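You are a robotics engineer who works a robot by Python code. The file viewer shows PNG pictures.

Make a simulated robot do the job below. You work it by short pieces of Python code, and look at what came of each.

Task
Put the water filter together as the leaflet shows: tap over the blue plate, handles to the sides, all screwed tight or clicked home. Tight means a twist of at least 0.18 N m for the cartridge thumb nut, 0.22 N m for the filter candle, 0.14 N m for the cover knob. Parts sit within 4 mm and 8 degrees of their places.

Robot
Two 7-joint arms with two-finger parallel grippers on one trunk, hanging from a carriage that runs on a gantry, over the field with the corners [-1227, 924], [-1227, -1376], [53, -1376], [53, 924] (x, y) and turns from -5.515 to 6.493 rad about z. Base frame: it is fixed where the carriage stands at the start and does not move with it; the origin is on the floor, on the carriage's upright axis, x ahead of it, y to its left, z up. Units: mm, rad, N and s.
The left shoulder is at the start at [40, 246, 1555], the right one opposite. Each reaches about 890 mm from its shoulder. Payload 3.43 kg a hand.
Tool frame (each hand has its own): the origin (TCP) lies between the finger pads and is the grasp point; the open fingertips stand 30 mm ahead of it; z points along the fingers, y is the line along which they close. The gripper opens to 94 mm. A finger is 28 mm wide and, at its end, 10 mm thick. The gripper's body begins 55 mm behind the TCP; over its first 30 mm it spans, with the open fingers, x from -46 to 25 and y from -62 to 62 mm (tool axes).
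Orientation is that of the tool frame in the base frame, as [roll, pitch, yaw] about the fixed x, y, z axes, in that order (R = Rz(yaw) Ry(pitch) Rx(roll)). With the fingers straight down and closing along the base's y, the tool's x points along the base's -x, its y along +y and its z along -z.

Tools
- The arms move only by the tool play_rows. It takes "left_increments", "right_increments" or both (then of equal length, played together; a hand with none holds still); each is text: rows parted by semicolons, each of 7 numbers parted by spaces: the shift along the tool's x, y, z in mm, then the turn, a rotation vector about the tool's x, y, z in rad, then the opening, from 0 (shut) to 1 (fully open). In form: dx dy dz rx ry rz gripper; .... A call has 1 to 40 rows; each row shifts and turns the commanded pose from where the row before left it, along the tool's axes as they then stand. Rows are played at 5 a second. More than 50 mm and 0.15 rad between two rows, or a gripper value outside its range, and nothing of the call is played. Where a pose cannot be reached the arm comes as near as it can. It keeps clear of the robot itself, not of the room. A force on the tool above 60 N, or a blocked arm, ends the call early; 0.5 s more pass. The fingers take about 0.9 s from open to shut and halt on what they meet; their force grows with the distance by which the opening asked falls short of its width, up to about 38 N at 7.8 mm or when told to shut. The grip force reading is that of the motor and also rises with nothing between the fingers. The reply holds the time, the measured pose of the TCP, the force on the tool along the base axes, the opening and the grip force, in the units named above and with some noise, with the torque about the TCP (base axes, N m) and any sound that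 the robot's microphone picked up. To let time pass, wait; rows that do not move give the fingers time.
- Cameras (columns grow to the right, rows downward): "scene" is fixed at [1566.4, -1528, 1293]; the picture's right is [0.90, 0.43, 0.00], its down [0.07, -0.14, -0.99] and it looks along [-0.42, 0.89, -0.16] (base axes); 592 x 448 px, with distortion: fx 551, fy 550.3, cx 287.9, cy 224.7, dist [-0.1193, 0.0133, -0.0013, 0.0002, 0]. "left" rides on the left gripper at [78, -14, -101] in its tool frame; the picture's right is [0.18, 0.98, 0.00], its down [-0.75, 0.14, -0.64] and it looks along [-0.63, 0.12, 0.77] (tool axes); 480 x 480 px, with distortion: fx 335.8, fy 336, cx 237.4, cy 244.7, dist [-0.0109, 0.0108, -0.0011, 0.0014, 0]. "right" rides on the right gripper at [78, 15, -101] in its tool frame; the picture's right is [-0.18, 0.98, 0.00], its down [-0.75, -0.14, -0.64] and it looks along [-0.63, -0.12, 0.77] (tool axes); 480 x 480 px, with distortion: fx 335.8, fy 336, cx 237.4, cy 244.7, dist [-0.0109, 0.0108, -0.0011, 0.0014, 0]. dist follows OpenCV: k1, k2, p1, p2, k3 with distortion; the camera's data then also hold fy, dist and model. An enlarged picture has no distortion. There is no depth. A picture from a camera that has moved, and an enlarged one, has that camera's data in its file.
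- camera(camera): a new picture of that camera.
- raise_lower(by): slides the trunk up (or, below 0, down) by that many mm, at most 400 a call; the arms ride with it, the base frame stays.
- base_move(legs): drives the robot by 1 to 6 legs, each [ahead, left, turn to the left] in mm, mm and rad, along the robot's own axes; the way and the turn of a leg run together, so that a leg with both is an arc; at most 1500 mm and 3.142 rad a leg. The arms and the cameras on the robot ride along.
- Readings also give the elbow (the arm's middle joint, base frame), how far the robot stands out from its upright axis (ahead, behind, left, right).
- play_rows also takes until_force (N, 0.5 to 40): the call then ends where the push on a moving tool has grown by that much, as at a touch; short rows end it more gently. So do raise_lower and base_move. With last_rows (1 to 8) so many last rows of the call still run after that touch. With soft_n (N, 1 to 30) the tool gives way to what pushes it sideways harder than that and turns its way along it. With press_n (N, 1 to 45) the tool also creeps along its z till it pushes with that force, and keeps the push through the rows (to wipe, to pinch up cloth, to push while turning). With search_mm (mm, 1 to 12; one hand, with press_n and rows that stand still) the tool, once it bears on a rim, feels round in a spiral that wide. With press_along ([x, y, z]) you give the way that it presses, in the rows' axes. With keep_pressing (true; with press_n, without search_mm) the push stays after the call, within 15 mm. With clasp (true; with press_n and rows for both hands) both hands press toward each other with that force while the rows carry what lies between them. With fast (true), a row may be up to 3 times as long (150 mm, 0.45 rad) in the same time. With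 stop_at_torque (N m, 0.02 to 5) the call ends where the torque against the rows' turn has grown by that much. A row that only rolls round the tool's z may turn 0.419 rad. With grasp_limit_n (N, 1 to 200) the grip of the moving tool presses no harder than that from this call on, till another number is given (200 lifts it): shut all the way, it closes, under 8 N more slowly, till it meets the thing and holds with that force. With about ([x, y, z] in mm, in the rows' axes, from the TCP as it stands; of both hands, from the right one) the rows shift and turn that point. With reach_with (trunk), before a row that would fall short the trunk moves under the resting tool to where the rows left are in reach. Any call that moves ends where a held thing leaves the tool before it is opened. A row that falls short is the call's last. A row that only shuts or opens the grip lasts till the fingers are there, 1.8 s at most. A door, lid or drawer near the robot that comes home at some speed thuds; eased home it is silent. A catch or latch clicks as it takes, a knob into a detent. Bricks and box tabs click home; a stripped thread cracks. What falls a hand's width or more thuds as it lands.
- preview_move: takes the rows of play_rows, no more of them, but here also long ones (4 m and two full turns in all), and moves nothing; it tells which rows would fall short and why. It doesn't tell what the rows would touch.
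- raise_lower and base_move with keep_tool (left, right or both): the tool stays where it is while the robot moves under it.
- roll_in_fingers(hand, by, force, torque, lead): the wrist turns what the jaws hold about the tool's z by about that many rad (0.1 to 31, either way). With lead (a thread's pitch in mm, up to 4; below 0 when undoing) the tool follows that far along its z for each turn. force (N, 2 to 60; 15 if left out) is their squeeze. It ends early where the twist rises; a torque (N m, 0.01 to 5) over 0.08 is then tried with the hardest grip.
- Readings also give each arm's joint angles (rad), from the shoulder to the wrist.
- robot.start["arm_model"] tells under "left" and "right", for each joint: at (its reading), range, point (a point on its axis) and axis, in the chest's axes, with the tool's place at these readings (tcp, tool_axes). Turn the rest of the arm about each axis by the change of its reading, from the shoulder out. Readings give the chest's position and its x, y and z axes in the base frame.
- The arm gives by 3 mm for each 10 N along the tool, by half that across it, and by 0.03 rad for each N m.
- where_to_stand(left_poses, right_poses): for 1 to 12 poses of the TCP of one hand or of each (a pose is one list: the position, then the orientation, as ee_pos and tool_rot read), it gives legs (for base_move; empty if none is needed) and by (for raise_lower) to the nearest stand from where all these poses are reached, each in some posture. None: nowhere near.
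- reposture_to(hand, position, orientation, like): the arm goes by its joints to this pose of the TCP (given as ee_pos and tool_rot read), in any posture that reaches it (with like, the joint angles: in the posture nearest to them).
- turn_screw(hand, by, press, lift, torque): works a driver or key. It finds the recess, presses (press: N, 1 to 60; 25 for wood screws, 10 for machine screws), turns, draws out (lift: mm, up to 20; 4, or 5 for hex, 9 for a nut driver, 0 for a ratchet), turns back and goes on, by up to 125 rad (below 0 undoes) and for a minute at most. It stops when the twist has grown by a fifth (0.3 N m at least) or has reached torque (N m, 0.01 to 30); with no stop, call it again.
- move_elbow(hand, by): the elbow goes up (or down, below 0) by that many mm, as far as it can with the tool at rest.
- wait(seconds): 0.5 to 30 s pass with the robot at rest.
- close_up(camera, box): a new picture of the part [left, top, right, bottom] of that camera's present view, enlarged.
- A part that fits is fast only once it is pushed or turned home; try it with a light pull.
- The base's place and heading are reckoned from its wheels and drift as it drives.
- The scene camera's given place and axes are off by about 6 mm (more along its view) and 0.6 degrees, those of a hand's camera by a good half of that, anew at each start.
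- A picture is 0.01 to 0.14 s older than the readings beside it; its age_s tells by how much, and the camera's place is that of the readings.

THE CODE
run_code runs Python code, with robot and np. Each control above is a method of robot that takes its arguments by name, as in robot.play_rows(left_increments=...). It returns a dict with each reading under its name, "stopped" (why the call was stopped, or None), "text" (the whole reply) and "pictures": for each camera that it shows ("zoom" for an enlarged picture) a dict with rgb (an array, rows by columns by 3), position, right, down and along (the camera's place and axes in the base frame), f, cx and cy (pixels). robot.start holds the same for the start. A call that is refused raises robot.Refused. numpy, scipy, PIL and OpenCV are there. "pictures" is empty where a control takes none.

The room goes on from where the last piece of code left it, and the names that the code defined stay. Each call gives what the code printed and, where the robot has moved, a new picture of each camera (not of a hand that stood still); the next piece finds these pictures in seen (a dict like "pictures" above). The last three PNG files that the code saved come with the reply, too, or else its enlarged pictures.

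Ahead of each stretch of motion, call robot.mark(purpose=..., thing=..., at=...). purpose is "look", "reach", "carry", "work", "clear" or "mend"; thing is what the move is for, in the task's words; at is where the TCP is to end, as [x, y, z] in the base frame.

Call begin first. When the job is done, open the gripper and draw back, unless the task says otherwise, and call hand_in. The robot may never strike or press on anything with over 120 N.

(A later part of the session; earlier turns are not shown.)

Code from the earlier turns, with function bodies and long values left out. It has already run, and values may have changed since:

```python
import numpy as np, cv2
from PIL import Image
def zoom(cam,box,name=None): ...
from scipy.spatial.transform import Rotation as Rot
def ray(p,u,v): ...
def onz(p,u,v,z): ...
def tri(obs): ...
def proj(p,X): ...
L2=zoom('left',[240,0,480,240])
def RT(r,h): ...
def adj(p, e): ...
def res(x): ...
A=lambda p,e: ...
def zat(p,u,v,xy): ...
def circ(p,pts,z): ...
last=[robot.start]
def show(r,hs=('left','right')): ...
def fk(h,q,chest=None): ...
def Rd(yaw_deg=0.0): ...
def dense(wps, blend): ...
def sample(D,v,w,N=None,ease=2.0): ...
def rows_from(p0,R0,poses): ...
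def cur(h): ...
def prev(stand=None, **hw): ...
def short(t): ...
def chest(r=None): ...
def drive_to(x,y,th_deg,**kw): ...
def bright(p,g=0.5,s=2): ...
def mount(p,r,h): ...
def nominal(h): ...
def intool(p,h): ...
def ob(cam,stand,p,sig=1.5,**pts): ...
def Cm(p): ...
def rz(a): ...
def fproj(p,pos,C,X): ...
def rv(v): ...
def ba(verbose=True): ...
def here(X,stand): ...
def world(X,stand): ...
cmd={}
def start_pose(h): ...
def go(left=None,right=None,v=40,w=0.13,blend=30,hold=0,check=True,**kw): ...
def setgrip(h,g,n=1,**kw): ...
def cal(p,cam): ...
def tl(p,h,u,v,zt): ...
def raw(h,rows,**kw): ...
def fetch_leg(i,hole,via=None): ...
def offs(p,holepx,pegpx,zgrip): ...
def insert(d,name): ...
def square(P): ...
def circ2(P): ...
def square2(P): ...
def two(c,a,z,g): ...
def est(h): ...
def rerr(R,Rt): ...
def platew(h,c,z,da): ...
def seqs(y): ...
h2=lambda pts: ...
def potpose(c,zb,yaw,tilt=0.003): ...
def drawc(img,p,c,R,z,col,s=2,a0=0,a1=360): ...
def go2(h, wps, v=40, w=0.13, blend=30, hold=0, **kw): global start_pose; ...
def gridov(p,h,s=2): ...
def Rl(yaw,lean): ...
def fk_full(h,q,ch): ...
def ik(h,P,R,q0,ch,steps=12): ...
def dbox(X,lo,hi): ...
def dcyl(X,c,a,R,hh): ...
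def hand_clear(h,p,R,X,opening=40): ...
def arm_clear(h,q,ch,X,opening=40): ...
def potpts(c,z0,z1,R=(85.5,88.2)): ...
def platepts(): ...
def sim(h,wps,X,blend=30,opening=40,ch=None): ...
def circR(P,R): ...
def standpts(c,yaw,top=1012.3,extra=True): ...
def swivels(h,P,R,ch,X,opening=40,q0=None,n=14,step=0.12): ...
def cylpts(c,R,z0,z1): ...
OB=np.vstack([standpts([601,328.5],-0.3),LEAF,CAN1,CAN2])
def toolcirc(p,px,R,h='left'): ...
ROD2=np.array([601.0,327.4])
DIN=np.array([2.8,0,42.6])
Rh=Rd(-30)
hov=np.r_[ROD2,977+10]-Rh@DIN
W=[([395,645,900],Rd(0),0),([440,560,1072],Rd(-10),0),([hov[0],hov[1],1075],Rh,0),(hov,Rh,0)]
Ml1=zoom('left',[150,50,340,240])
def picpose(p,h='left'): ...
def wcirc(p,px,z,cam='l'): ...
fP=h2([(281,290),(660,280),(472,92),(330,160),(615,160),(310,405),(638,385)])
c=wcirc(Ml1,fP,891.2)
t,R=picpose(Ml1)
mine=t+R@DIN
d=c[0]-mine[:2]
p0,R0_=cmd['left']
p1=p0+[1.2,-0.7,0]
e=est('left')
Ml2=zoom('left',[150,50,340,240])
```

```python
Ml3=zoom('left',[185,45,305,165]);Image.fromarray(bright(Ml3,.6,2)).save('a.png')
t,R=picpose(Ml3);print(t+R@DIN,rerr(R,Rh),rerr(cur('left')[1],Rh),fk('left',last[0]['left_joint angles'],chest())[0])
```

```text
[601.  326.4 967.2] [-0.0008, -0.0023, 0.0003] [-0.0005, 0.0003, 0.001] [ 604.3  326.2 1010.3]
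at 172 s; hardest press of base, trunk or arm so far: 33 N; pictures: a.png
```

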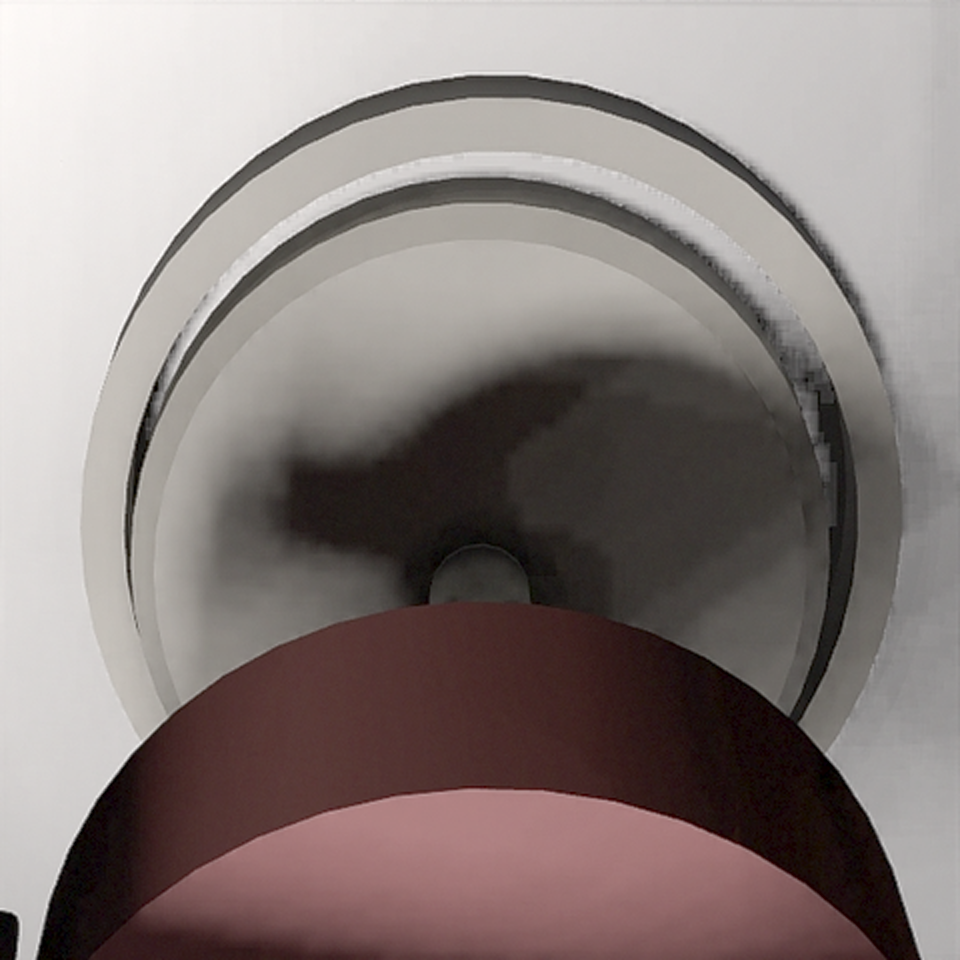

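```python
c=wcirc(Ml3,h2([(154,570),(807,570),(482,239),(250,335),(715,337),(182,697),(780,705),(350,266),(610,266)]),891.2);print(c)
print(wcirc(Ml3,h2([(81,520),(903,520),(492,97),(200,235),(790,230),(130,748),(845,745)]),883))
print(toolcirc(Ml3,h2([(482,601),(300,635),(160,725),(65,865),(660,630),(800,722),(885,850)]),26),toolcirc(Ml3,h2([(490,788),(300,822),(170,890),(92,955),(680,818),(800,880),(885,955)]),26))
print(wcirc(Ml3,h2([(482,601),(300,635),(160,725),(65,865),(660,630),(800,722),(885,850)]),967.2))
```

```text
(array([601.3, 327.5]), np.float64(26.04508493917903), np.float64(0.24627569062282006))
(array([602.4, 328.1]), np.float64(34.08694647667615), np.float64(0.501604420135564))
(array([ 2.3,  0. , 47.1]), np.float64(0.13574745535822075)) (array([ 2.5,  0.1, 22.2]), np.float64(0.07543384920411))
(array([599.1, 326.9]), np.float64(25.16324244579052), np.float64(0.13156608736954212))
at 172 s; hardest press of base, trunk or arm so far: 33 N; pictures: none, as the robot has not moved
```

```python
cmd['left']=(est('left')[0],R0_);p1=cmd['left'][0]+[0,1.4,0]
r=go2('left',[(p1+[0,0,0.8],R0_,0),(p1+[0,0,-24],R0_,0)],v=4,blend=0.5,until_force=4)
e=est('left');print(e[0]+e[1]@DIN)
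Ml2=zoom('left',[150,50,340,240]);Image.fromarray(bright(Ml2,.55,1)).save('a.png')
```

```text
rows 9
t 172.9 stopped: stopped in row 4 (left hand): the force on the tool changed by as much as was asked; the commanded pose now lies on the row's line, as far along as the tool got
left pos [603.8, 326.6, 1007.8] rot [-3.141, 0.004, 2.621] F [0.0, 0.1, -0.3] T [-0.03, -0.04, 0.0] open 50.7 grip 38.4
   q [-0.072, 1.653, -0.953, 1.927, -0.557, -0.223, 2.354] elbow [601.8, 482.4, 1514.8]
  | left joints allow a turn about the tool's z of: [5.411, -0.524]
  | hardest press of base, trunk or arm so far: 33 N
  | stopped in row 4 (left hand): the force on the tool changed by as much as was asked; the commanded pose now lies on the row's line, as far along as the tool got
[601.2 327.6 965.3]
at 173 s; hardest press of base, trunk or arm so far: 33 N; pictures: scene, a.png
```

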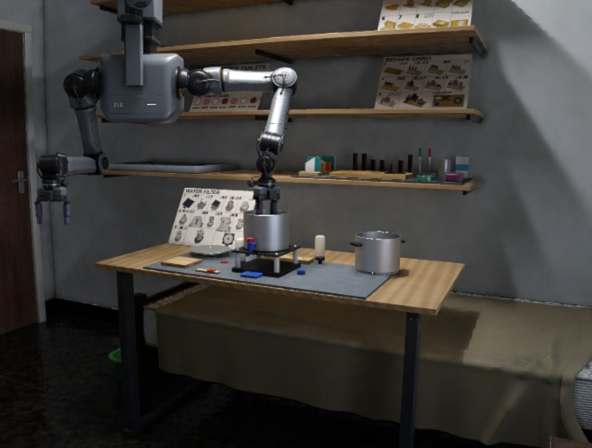

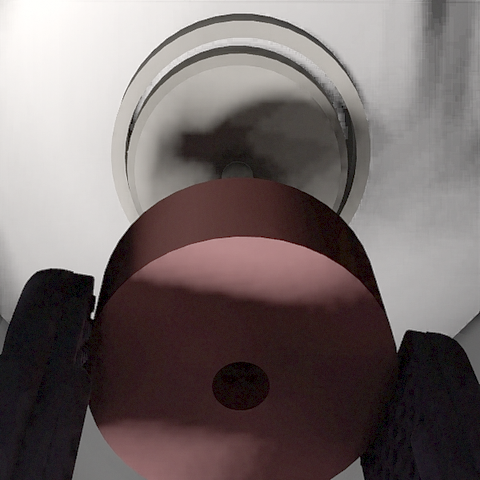

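```python
Mm1=zoom('left',[224,183,264,223]);a=Mm1['rgb'].astype(float)
acc=[a]+[zoom('left',[224,183,264,223])['rgb'].astype(float) for _ in range(4)];a=np.mean(acc,0)
a=np.clip(a/np.percentile(a,99),0,1)**0.7*255;Image.fromarray(cv2.resize(a.astype(np.uint8),None,fx=2,fy=2,interpolation=cv2.INTER_CUBIC)).save('a.png')
Ml4=zoom('left',[185,45,305,165]);Image.fromarray(bright(Ml4,.6,2)).save('b.png')
t,R=picpose(Ml4);print(t+R@DIN,rerr(R,Rh))
```

```text
[600.8 327.3 965.4] [-0.0029, -0.0027, 0.0018]
at 173 s; hardest press of base, trunk or arm so far: 33 N; pictures: a.png, b.png
```

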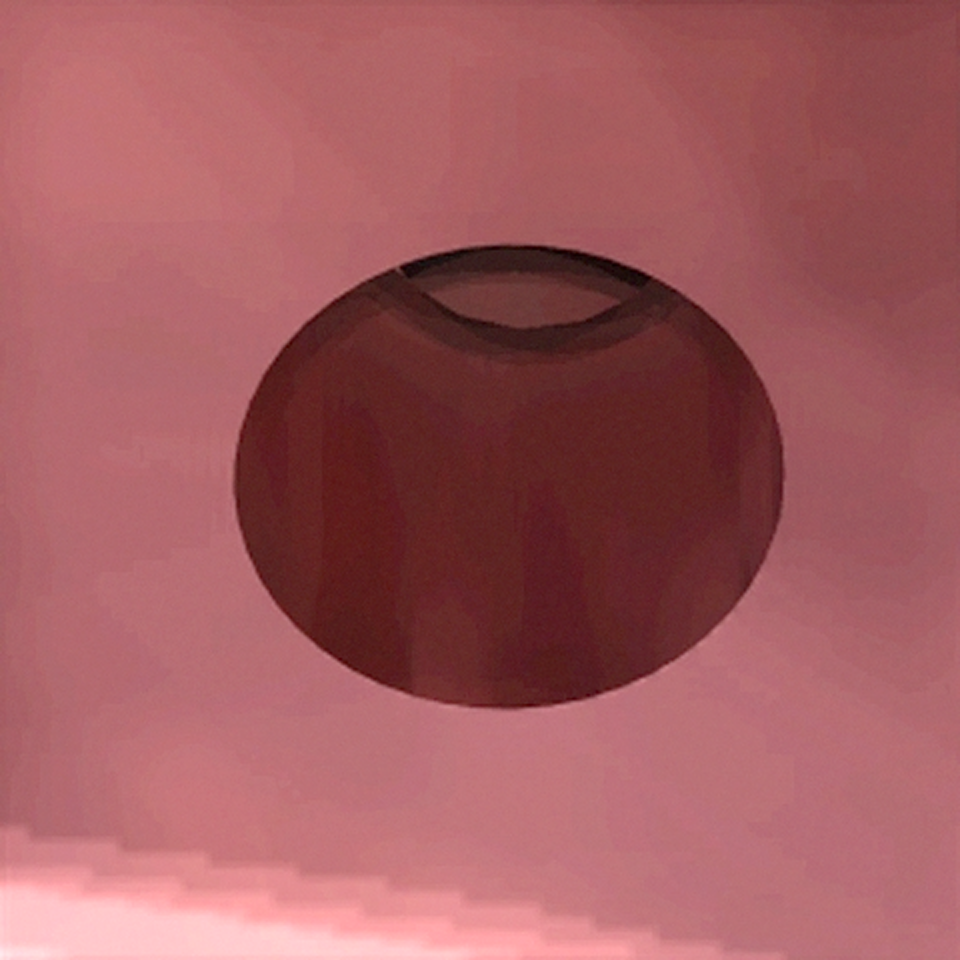

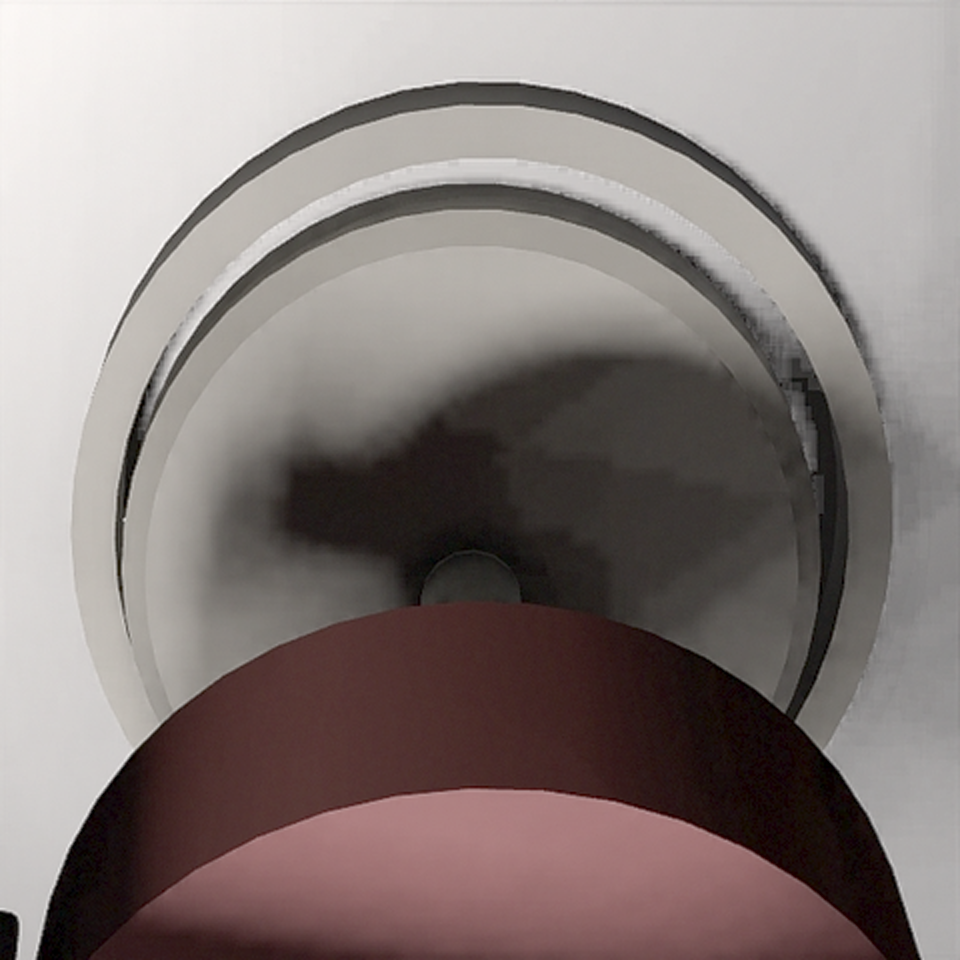

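```python
r=raw('left','0.7 0.2 -2 0 0 0 0;0 0 1 0 0 0 0;'+';'.join(['0 0 2 0 0 0 0']*2+['0 0 4 0 0 0 0']*4),until_force=8)
e=est('left');print(e[0]+e[1]@DIN)
def holeview(box=[224,183,264,223],name='a.png',s=1):
    a=np.mean([zoom('left',box)['rgb'].astype(float) for _ in range(3)],0)
    a=np.clip(a/np.percentile(a,99),0,1)**0.7*255;Image.fromarray(cv2.resize(a.astype(np.uint8),None,fx=s,fy=s,interpolation=cv2.INTER_CUBIC)).save(name)
holeview()
```

```text
t 174.9 stopped: None
left pos [603.0, 327.3, 990.0] rot [-3.14, 0.002, 2.617] F [-0.5, 0.1, -0.1] T [0.0, 0.01, 0.0] open 50.7 grip 38.3
   q [-0.077, 1.597, -0.955, 1.876, -0.553, -0.237, 2.325] elbow [602.1, 482.9, 1495.8]
  | left joints allow a turn about the tool's z of: [5.236, -0.524]
  | hardest press of base, trunk or arm so far: 33 N
[600.3 328.  947. ]
at 175 s; hardest press of base, trunk or arm so far: 33 N; pictures: scene, left, a.png
```

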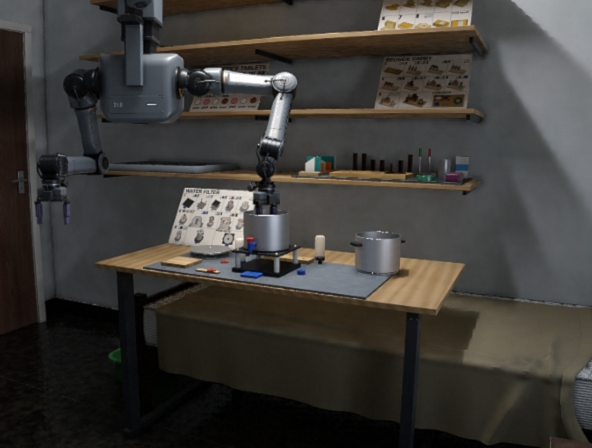

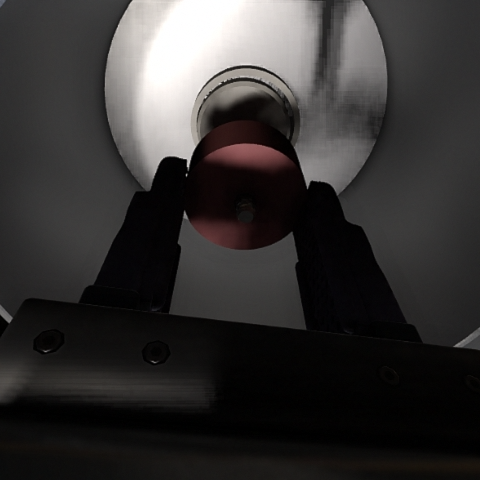

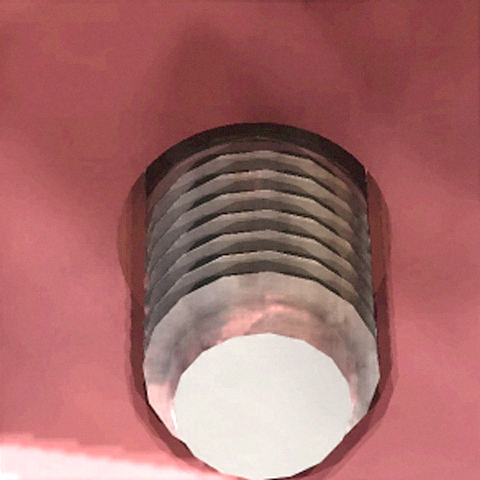

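```python
r=raw('left',';'.join(['0 0 5 0 0 0 0']*10+['0 0 3 0 0 0 0']*3),until_force=6)
e=est('left');print(e[0],e[0]+e[1]@DIN)
Mn1=zoom('left',[150,90,340,320]);Image.fromarray(bright(Mn1,.5,1)).save('a.png')
```

```text
t 178.1 stopped: stopped in row 13 (left hand): the force on the tool changed by as much as was asked; the commanded pose now lies on the row's line, as far along as the tool got
left pos [603.2, 326.5, 936.4] rot [3.14, 0.002, 2.621] F [0.1, 0.6, 0.7] T [0.0, -0.02, -0.02] open 50.7 grip 38.2
   q [-0.073, 1.436, -0.956, 1.714, -0.552, -0.257, 2.229] elbow [593.0, 483.6, 1446.9]
  | left joints allow a turn about the tool's z of: [5.236, -0.698]
  | hardest press of base, trunk or arm so far: 33 N
  | stopped in row 13 (left hand): the force on the tool changed by as much as was asked; the commanded pose now lies on the row's line, as far along as the tool got
[602.6 326.4 936.4] [600.3 327.8 893.8]
at 178 s; hardest press of base, trunk or arm so far: 33 N; pictures: scene, left, a.png
```

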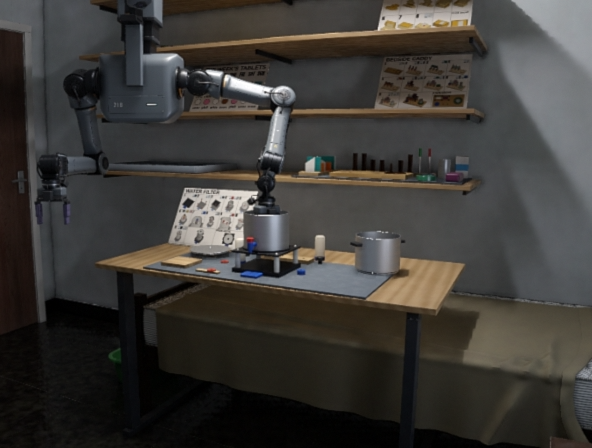

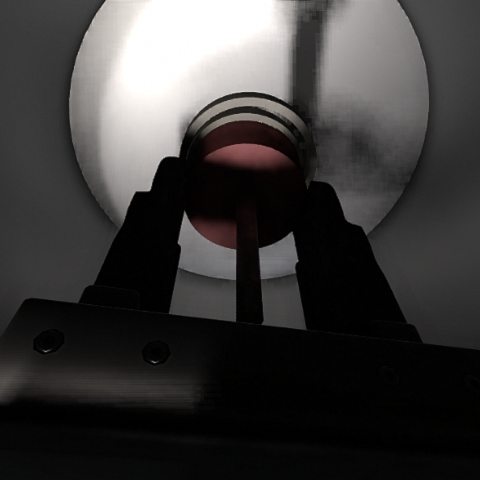

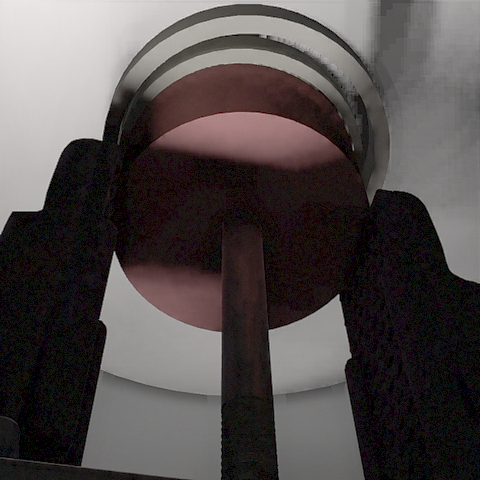

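```python
robot.mark(purpose='clear',thing='pink disc',at=[602,327,1060])
r=setgrip('left',0.72)
cmd['left']=(est('left')[0],Rot.from_matrix([est('left')[1],R0_]).mean().as_matrix());p0=cmd['left'][0]
YEL=np.array([516.5,635.0])
W=[(p0+[0,0,132],Rh,0.72),([540,520,1060],Rh,0.8),([YEL[0],YEL[1],880],Rh,0.8)]
print(sim('left',W,OB,blend=[25,60],opening=70))
robot.mark(purpose='reach',thing='yellow disc',at=[YEL[0],YEL[1],824])
r=go(left=W,blend=[25,60],v=42)
e=est('left');print(e[0]-W[-1][0],rerr(e[1],Rh))
Mo0=robot.camera(camera='left')['pictures']['left'];Mo1=zoom('left',[160,60,330,230]);Image.fromarray(bright(Mo1,.7,2)).save('a.png')
```

```text
t 178.8 stopped: None
left pos [604.1, 327.6, 938.1] rot [3.14, 0.002, 2.621] F [0.0, -0.4, 0.2] T [-0.01, 0.0, -0.01] open 67.8 grip 0.0
   q [-0.077, 1.438, -0.958, 1.714, -0.548, -0.255, 2.227] elbow [593.0, 483.6, 1446.9]
  | left joints allow a turn about the tool's z of: [5.236, -0.698]
  | hardest press of base, trunk or arm so far: 33 N
{'fore': (175.6, [604.0, 327.0, 943.0]), 'elbow': (340.4, [516.0, 635.0, 880.0]), 'j5': (147.1, [604.0, 327.0, 943.0]), 'j6': (87.2, [604.0, 327.0, 943.0]), 'body': (30.2, [604.0, 327.0, 943.0]), 'cam': (21.7, [604.0, 327.0, 943.0]), 'fing': (21.3, [566.0, 441.0, 1064.0])}
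rows 15
t 182.3 stopped: None
left pos [513.7, 633.8, 881.5] rot [-3.138, 0.001, 2.619] F [0.0, 0.5, -0.3] T [0.01, 0.01, -0.02] open 75.8 grip 0.1
   q [-0.309, 1.319, -1.7, 1.386, 0.44, -0.07, 2.166] elbow [559.1, 524.0, 1411.8]
  | left joints allow a turn about the tool's z of: [5.411, -0.873]
  | hardest press of base, trunk or arm so far: 33 N
[-2.8 -0.9  1.5] [-0.0039, 0.0005, 0.0018]
at 182 s; hardest press of base, trunk or arm so far: 33 N; pictures: scene, left, a.png
```

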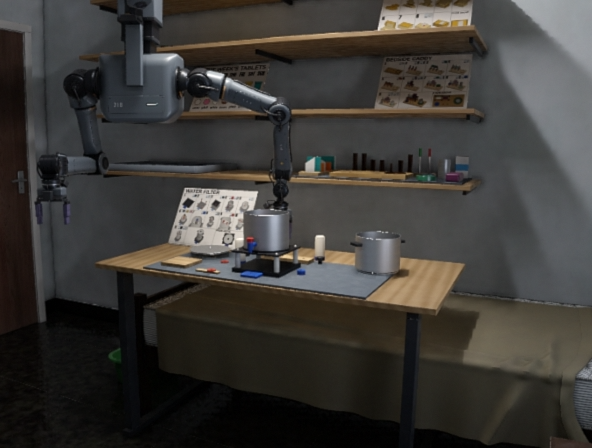

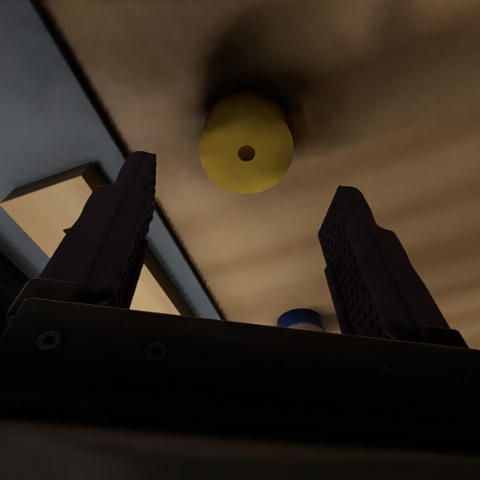

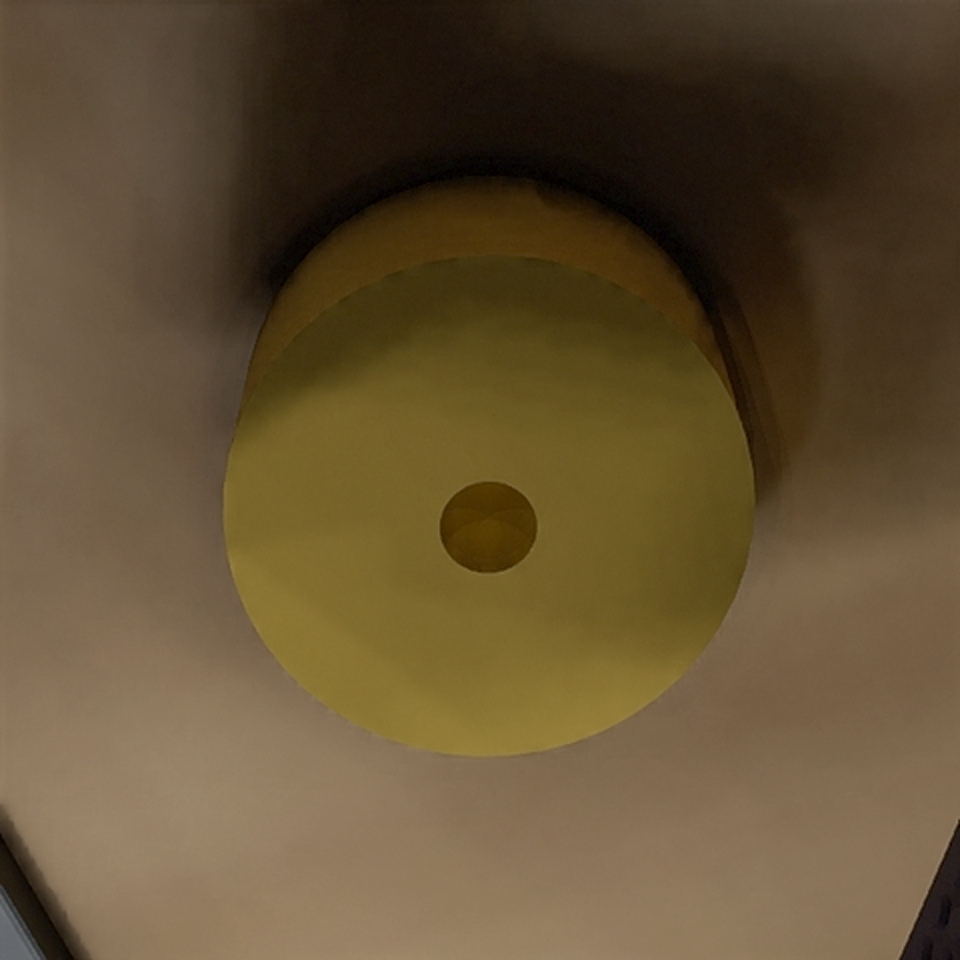

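```python
c,err=toolcirc(Mo1,h2([(223,510),(755,500),(490,255),(482,757),(335,303),(650,300),(300,678),(685,672)]),26);print(c,err,e[0]+e[1]@c)
p0,R0_=cmd['left'];d=e[1]@(c-[0,0,21.5])
r=go2('left',[(p0+[d[0],d[1],-25],R0_,0.75),(p0+d,R0_,0.72)],v=20,blend=10)
r=setgrip('left',0)
EK=est('left');print(EK[0],rerr(EK[1],Rh))
Mp1=zoom('left',[160,110,330,280]);Image.fromarray(bright(Mp1,.55,2)).save('a.png')
```

```text
[-0.8  2.3 78. ] 0.33287443836693953 [515.6 635.3 803.5]
rows 5
t 184.1 stopped: None
left pos [518.1, 635.9, 823.3] rot [-3.141, 0.006, 2.618] F [0.8, 0.2, -0.4] T [-0.01, 0.0, 0.0] open 71.5 grip 0.0
   q [-0.304, 1.14, -1.658, 1.122, 0.387, -0.002, 2.206] elbow [530.9, 528.0, 1351.6]
  | left joints allow a turn about the tool's z of: [5.585, -5.585]
  | hardest press of base, trunk or arm so far: 33 N
t 185.1 stopped: None
left pos [518.1, 635.9, 823.3] rot [-3.141, 0.006, 2.618] F [0.5, 0.1, 0.6] T [0.02, -0.04, 0.01] open 49.5 grip 37.9
   q [-0.302, 1.14, -1.658, 1.124, 0.387, -0.002, 2.206] elbow [530.9, 528.0, 1351.6]
  | left joints allow a turn about the tool's z of: [5.585, -5.585]
  | hardest press of base, trunk or arm so far: 33 N
[517.9 635.3 822.8] [-0.0028, -0.0051, 0.0012]
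at 185 s; hardest press of base, trunk or arm so far: 33 N; pictures: scene, left, a.png
```

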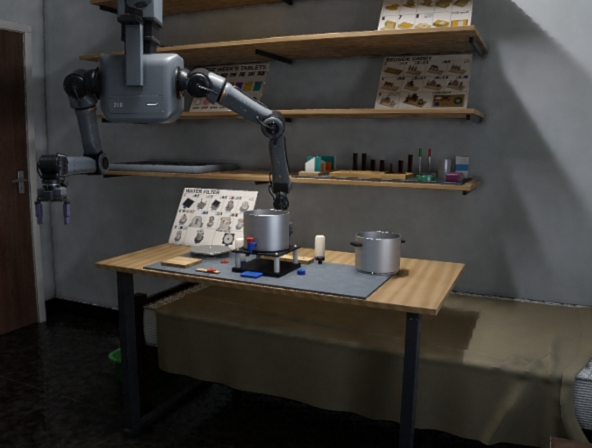

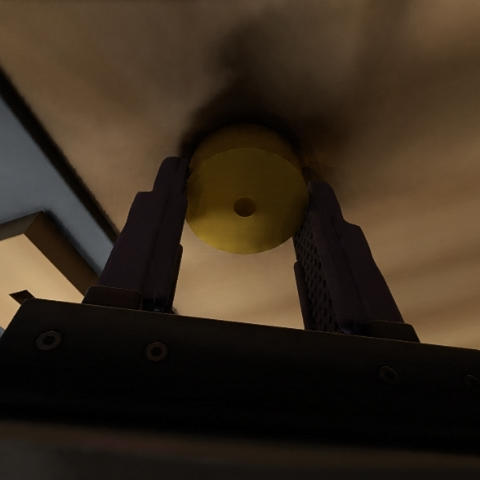

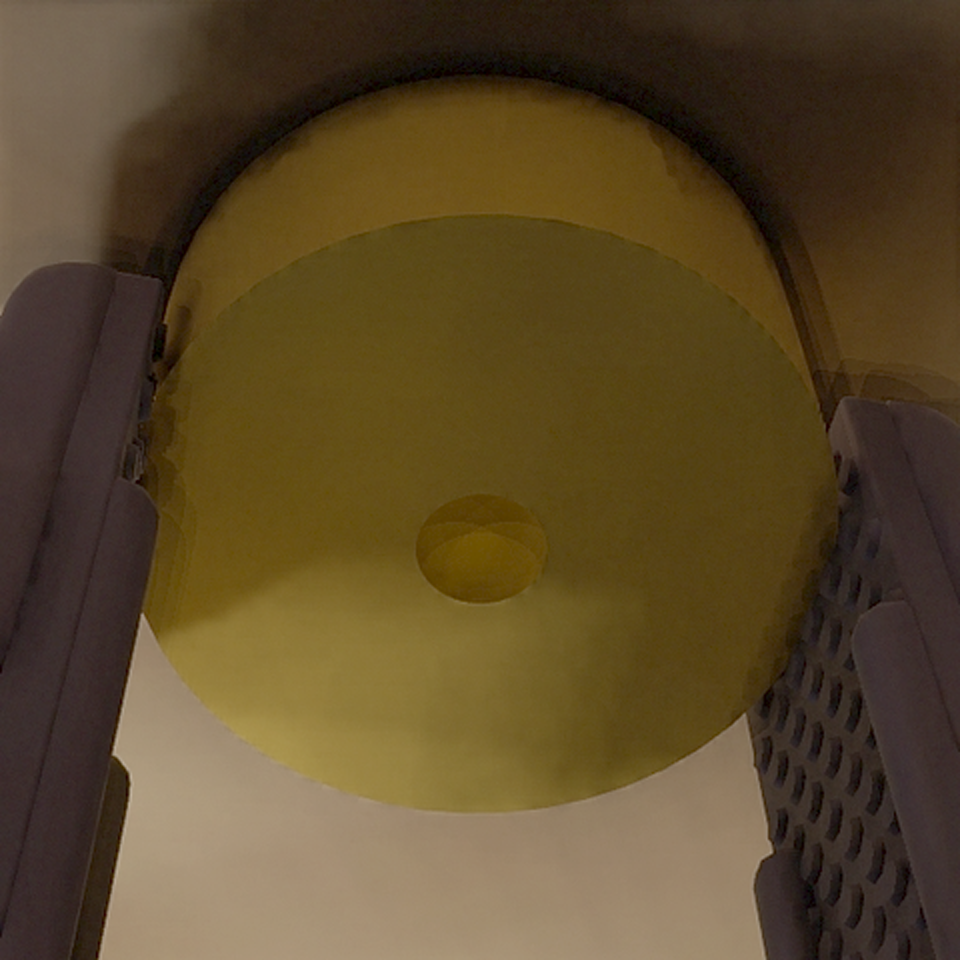

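```python
c,err=toolcirc(Mp1,h2([(490,214),(360,232),(240,297),(172,375),(620,235),(740,305),(820,415),(837,520),(785,670),(660,775),(480,812),(320,785),(200,700),(146,615)]),26);print(c,err)
DIN=np.array([c[0]+0.2,c[1],c[2]+23.3]);ROD2=np.array([600.6,327.9])
cmd['left']=(EK[0],Rot.from_matrix([EK[1],cmd['left'][1]]).mean().as_matrix())
hov=np.r_[ROD2,977+10]-Rh@DIN
W=[([520,630,900],Rh,0),([540,540,1076],Rh,0),([hov[0],hov[1],1077],Rh,0),(hov,Rh,0)]
print(sim('left',W,OB,blend=[30,70,22],opening=52))
robot.mark(purpose='carry',thing='yellow disc',at=[hov[0],hov[1],958])
r=go(left=W,blend=[30,70,22],hold=1)
e=est('left');print(e[0]-hov,rerr(e[1],Rh))
Mq1=zoom('left',[185,45,305,165]);Image.fromarray(bright(Mq1,.55,2)).save('a.png')
```

```text
[ 2.   0.1 19.5] 0.27426789479858726
{'fore': (190.2, [518.0, 635.0, 829.0]), 'elbow': (298.1, [518.0, 635.0, 829.0]), 'j5': (169.8, [518.0, 635.0, 829.0]), 'j6': (144.8, [518.0, 635.0, 829.0]), 'body': (78.5, [602.0, 327.0, 1030.0]), 'cam': (85.9, [518.0, 635.0, 829.0]), 'fing': (34.2, [571.0, 433.0, 1077.0])}
rows 17
t 188.7 stopped: None
left pos [601.0, 327.3, 1031.2] rot [-3.139, 0.002, 2.622] F [-0.5, -0.1, -0.5] T [0.02, -0.04, 0.02] open 49.5 grip 37.8
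   q [-0.103, 1.733, -0.929, 1.995, -0.539, -0.202, 2.398] elbow [601.8, 477.7, 1540.9]
  | left joints allow a turn about the tool's z of: [5.76, -0.524]
  | hardest press of base, trunk or arm so far: 33 N
[-1.1  0.3  0.6] [-0.0038, -0.0002, 0.0034]
at 189 s; hardest press of base, trunk or arm so far: 33 N; pictures: scene, left, a.png
```

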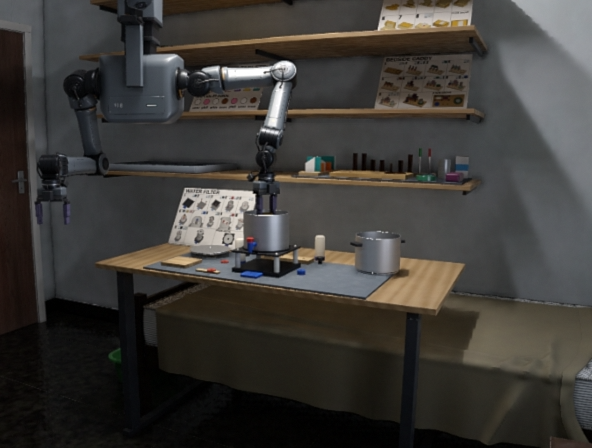

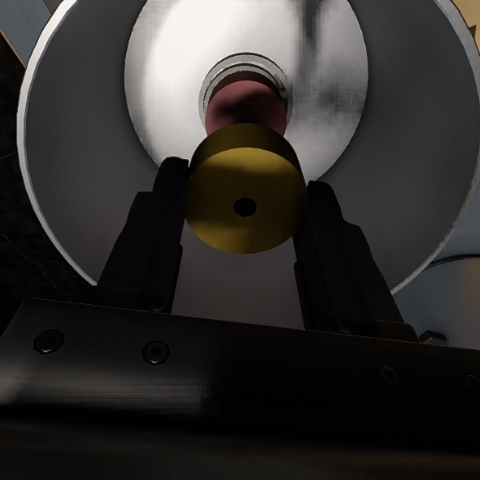

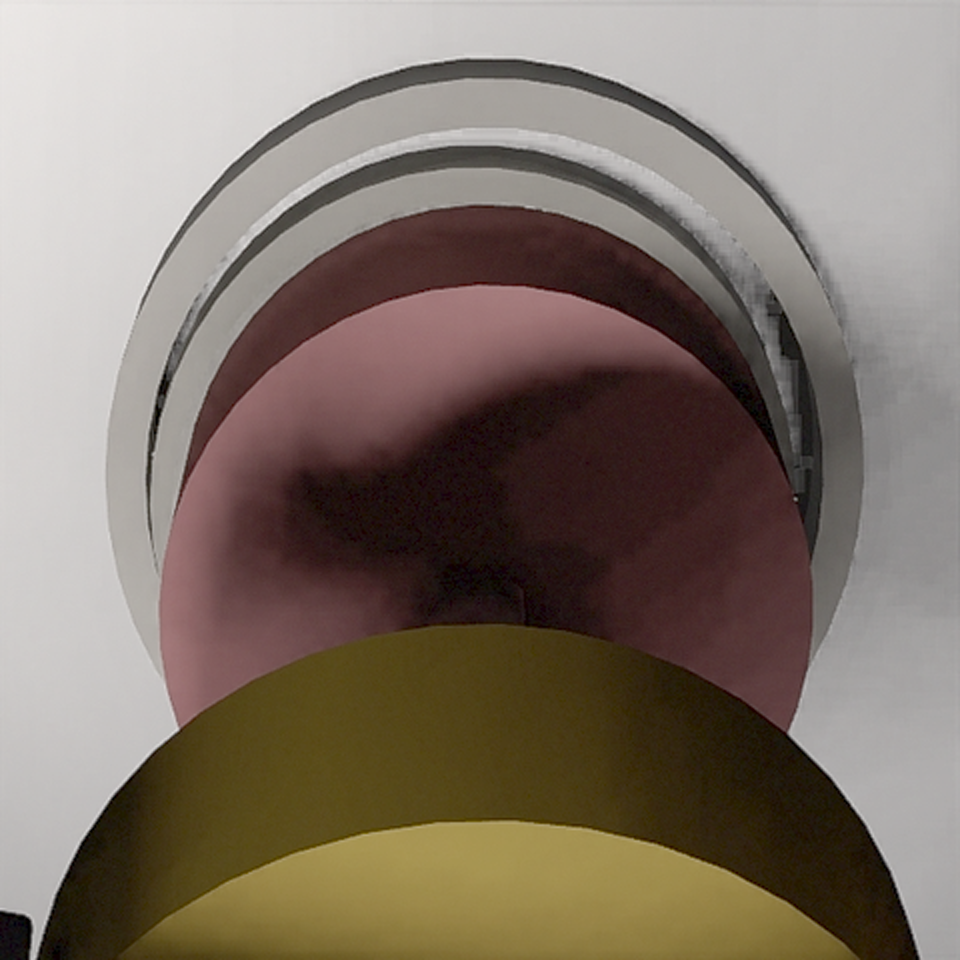

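```python
def ringrel(p,px,D):
    c=wcirc(p,px,883);t,R=picpose(p);m=t+R@D;return c[0]-m[:2],c[1],c[2]
a4=ringrel(Ml4,h2([(72,525),(893,525),(483,104),(190,240),(782,238),(122,755),(836,752)]),np.array([2.6,0,45.3]));print('pink 2nd try',a4)
aq=ringrel(Mq1,h2([(107,470),(863,470),(488,78),(205,215),(768,215),(160,672),(817,660)]),DIN);print('now',aq)
want=a4[0]-(Rh@[0.7,0.3,0])[:2];d=aq[0]-want;print(d)
t,R=picpose(Mq1);print(wcirc(Mq1,h2([(160,620),(812,620),(486,284),(250,385),(720,385),(180,730),(790,730)]),914.4),t+R@DIN)
```

```text
pink 2nd try (array([0.8, 1. ]), np.float64(33.86504521350608), np.float64(0.4699466496952951))
now (array([1.9, 1. ]), np.float64(33.33163837145684), np.float64(0.316000769670886))
[0.7 0.6]
(array([601.6, 328.5]), np.float64(25.90358476671294), np.float64(0.1993794057291005)) [599.9 327.8 986.8]
at 189 s; hardest press of base, trunk or arm so far: 33 N; pictures: none, as the robot has not moved
```

```python
p0,R0_=cmd['left'];p1=p0+[1.0,0.5,0]
robot.mark(purpose='work',thing='yellow disc',at=[p1[0],p1[1],958])
r=go2('left',[(p1+[0,0,-5],R0_,0),(p1+[0,0,-76],R0_,0)],v=5,blend=2,until_force=5)
e=est('left');print(e[0]+e[1]@DIN)
holeview([224,187,264,227])
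```

```text
rows 18
t 192.7 stopped: stopped in row 18 (left hand): the force on the tool changed by as much as was asked; the commanded pose now lies on the row's line, as far along as the tool got
left pos [603.6, 327.3, 958.0] rot [-3.141, 0.004, 2.622] F [1.0, 0.1, 0.9] T [-0.01, -0.04, -0.02] open 49.5 grip 37.6
   q [-0.112, 1.51, -0.922, 1.789, -0.55, -0.248, 2.272] elbow [597.2, 484.6, 1464.6]
  | left joints allow a turn about the tool's z of: [5.236, -0.698]
  | hardest press of base, trunk or arm so far: 33 N
  | stopped in row 18 (left hand): the force on the tool changed by as much as was asked; the commanded pose now lies on the row's line, as far along as the tool got
[601.8 327.8 915.4]
at 193 s; hardest press of base, trunk or arm so far: 33 N; pictures: scene, left, a.png
```

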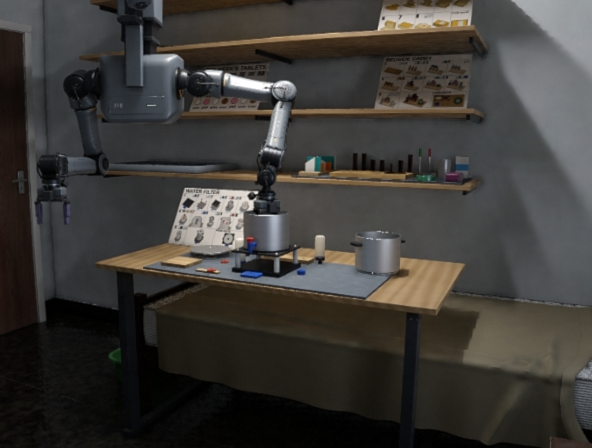

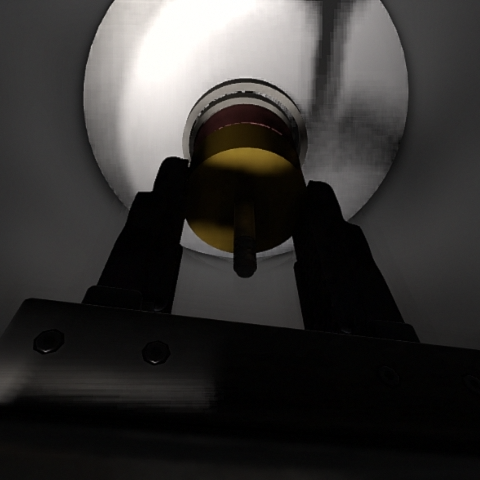

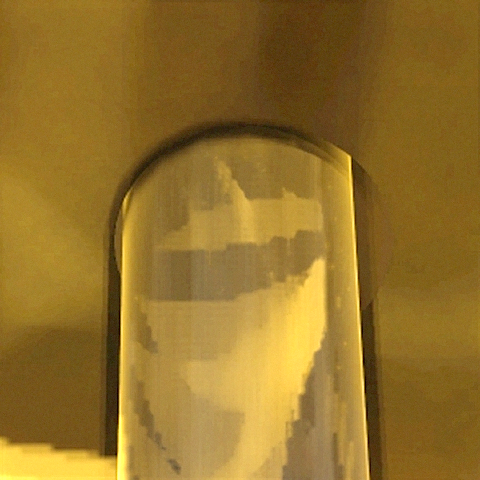

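```python
robot.mark(purpose='clear',thing='yellow disc',at=[602,327,1060])
r=setgrip('left',0.72)
e=est('left');cmd['left']=(e[0],Rot.from_matrix([e[1],R0_]).mean().as_matrix());p0=cmd['left'][0]
BLK=onz(cal(L2,'l'),140,285,812.5)[:2];print(BLK)
W=[(p0+[0,0,112],Rh,0.72),([430,480,1062],Rh,0.8),([BLK[0],BLK[1],890],Rh,0.8)]
print(sim('left',W,OB,blend=[25,60],opening=70),hand_clear('left',np.r_[BLK,833],Rh,OB,72))
robot.mark(purpose='reach',thing='black disc',at=[BLK[0],BLK[1],833])
r=go(left=W,blend=[25,60],v=42)
e=est('left');print(e[0]-W[-1][0],rerr(e[1],Rh))
Mr0=robot.camera(camera='left')['pictures']['left'];Mr1=zoom('left',[160,60,330,230]);Image.fromarray(bright(Mr1,.5,2)).save('a.png')
```

```text
t 193.5 stopped: None
left pos [603.4, 327.3, 958.0] rot [-3.141, 0.004, 2.622] F [-0.4, -0.2, 0.0] T [0.03, 0.0, -0.01] open 67.3 grip 0.1
   q [-0.112, 1.51, -0.922, 1.789, -0.55, -0.248, 2.272] elbow [597.2, 484.6, 1464.6]
  | left joints allow a turn about the tool's z of: [5.236, -0.698]
  | hardest press of base, trunk or arm so far: 33 N
[395.1 517.8]
{'fore': (186.5, [395.0, 518.0, 890.0]), 'elbow': (331.2, [395.0, 518.0, 890.0]), 'j5': (168.6, [603.0, 327.0, 964.0]), 'j6': (106.8, [603.0, 327.0, 964.0]), 'body': (31.1, [603.0, 327.0, 964.0]), 'cam': (43.1, [603.0, 327.0, 964.0]), 'fing': (24.4, [531.0, 391.0, 1067.0])} {'body': np.float64(91.70143913609014), 'cam': np.float64(113.31650989923249), 'fing': np.float64(86.14488360698145)}
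rows 14
t 196.7 stopped: None
left pos [394.6, 518.8, 890.5] rot [-3.138, -0.007, 2.611] F [0.3, -0.3, 1.2] T [0.0, 0.0, 0.02] open 75.4 grip 0.0
   q [-0.295, 1.309, -1.569, 1.824, 0.33, -0.485, 1.997] elbow [559.7, 518.0, 1399.6]
  | left joints allow a turn about the tool's z of: [5.061, -1.047]
  | hardest press of base, trunk or arm so far: 33 N
[-0.4  0.8  0.8] [0.0003, 0.0078, -0.0061]
at 197 s; hardest press of base, trunk or arm so far: 33 N; pictures: scene, left, a.png
```

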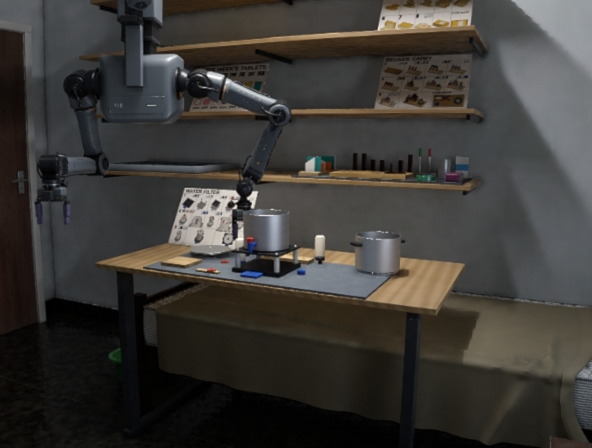

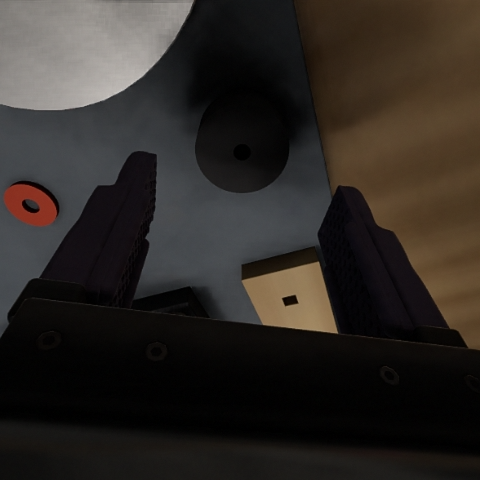

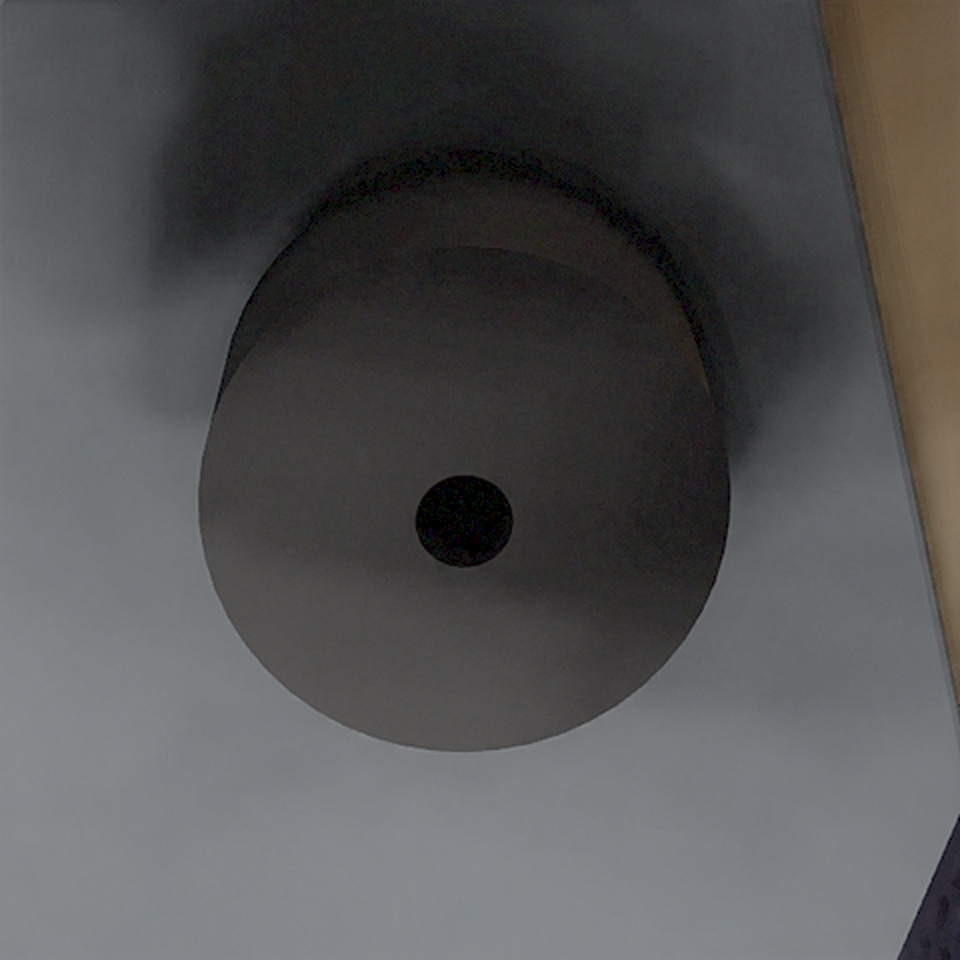

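```python
c,err=toolcirc(Mr1,h2([(198,500),(730,500),(465,246),(465,752),(228,385),(640,305),(280,675),(660,668)]),26);print(c,err,e[0]+e[1]@c)
p0,R0_=cmd['left'];d=e[1]@(c-[0,0,20.5]);R1_=Rot.from_rotvec([0,-0.005,0.003]).as_matrix()@R0_
r=go2('left',[(p0+[d[0],d[1],-25],R1_,0.75),(p0+d,R1_,0.72)],v=20,blend=10)
r=setgrip('left',0)
EK=est('left');print(EK[0],rerr(EK[1],Rh))
Ms1=zoom('left',[160,110,330,280]);Image.fromarray(bright(Ms1,.45,2)).save('a.png')
```

```text
[-0.6 -0.2 78. ] 0.37918680413656247 [394.5 518.  812.7]
rows 5
t 198.2 stopped: None
left pos [396.4, 518.8, 834.9] rot [-3.141, 0.002, 2.617] F [0.0, 0.3, -0.1] T [0.01, 0.01, 0.03] open 68.2 grip 0.1
   q [-0.281, 1.164, -1.538, 1.616, 0.279, -0.435, 2.03] elbow [539.9, 520.2, 1358.6]
  | left joints allow a turn about the tool's z of: [5.411, -1.047]
  | hardest press of base, trunk or arm so far: 33 N
t 199.5 stopped: None
left pos [396.1, 516.9, 834.8] rot [-3.141, 0.002, 2.617] F [0.5, 0.3, 0.6] T [-0.02, 0.0, 0.0] open 50.6 grip 37.8
   q [-0.281, 1.164, -1.538, 1.618, 0.279, -0.436, 2.03] elbow [539.9, 520.2, 1358.6]
  | left joints allow a turn about the tool's z of: [5.411, -1.047]
  | hardest press of base, trunk or arm so far: 33 N
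[396.  517.6 834.4] [-0.0006, -0.0022, -0.0008]
at 200 s; hardest press of base, trunk or arm so far: 33 N; pictures: scene, left, a.png
```

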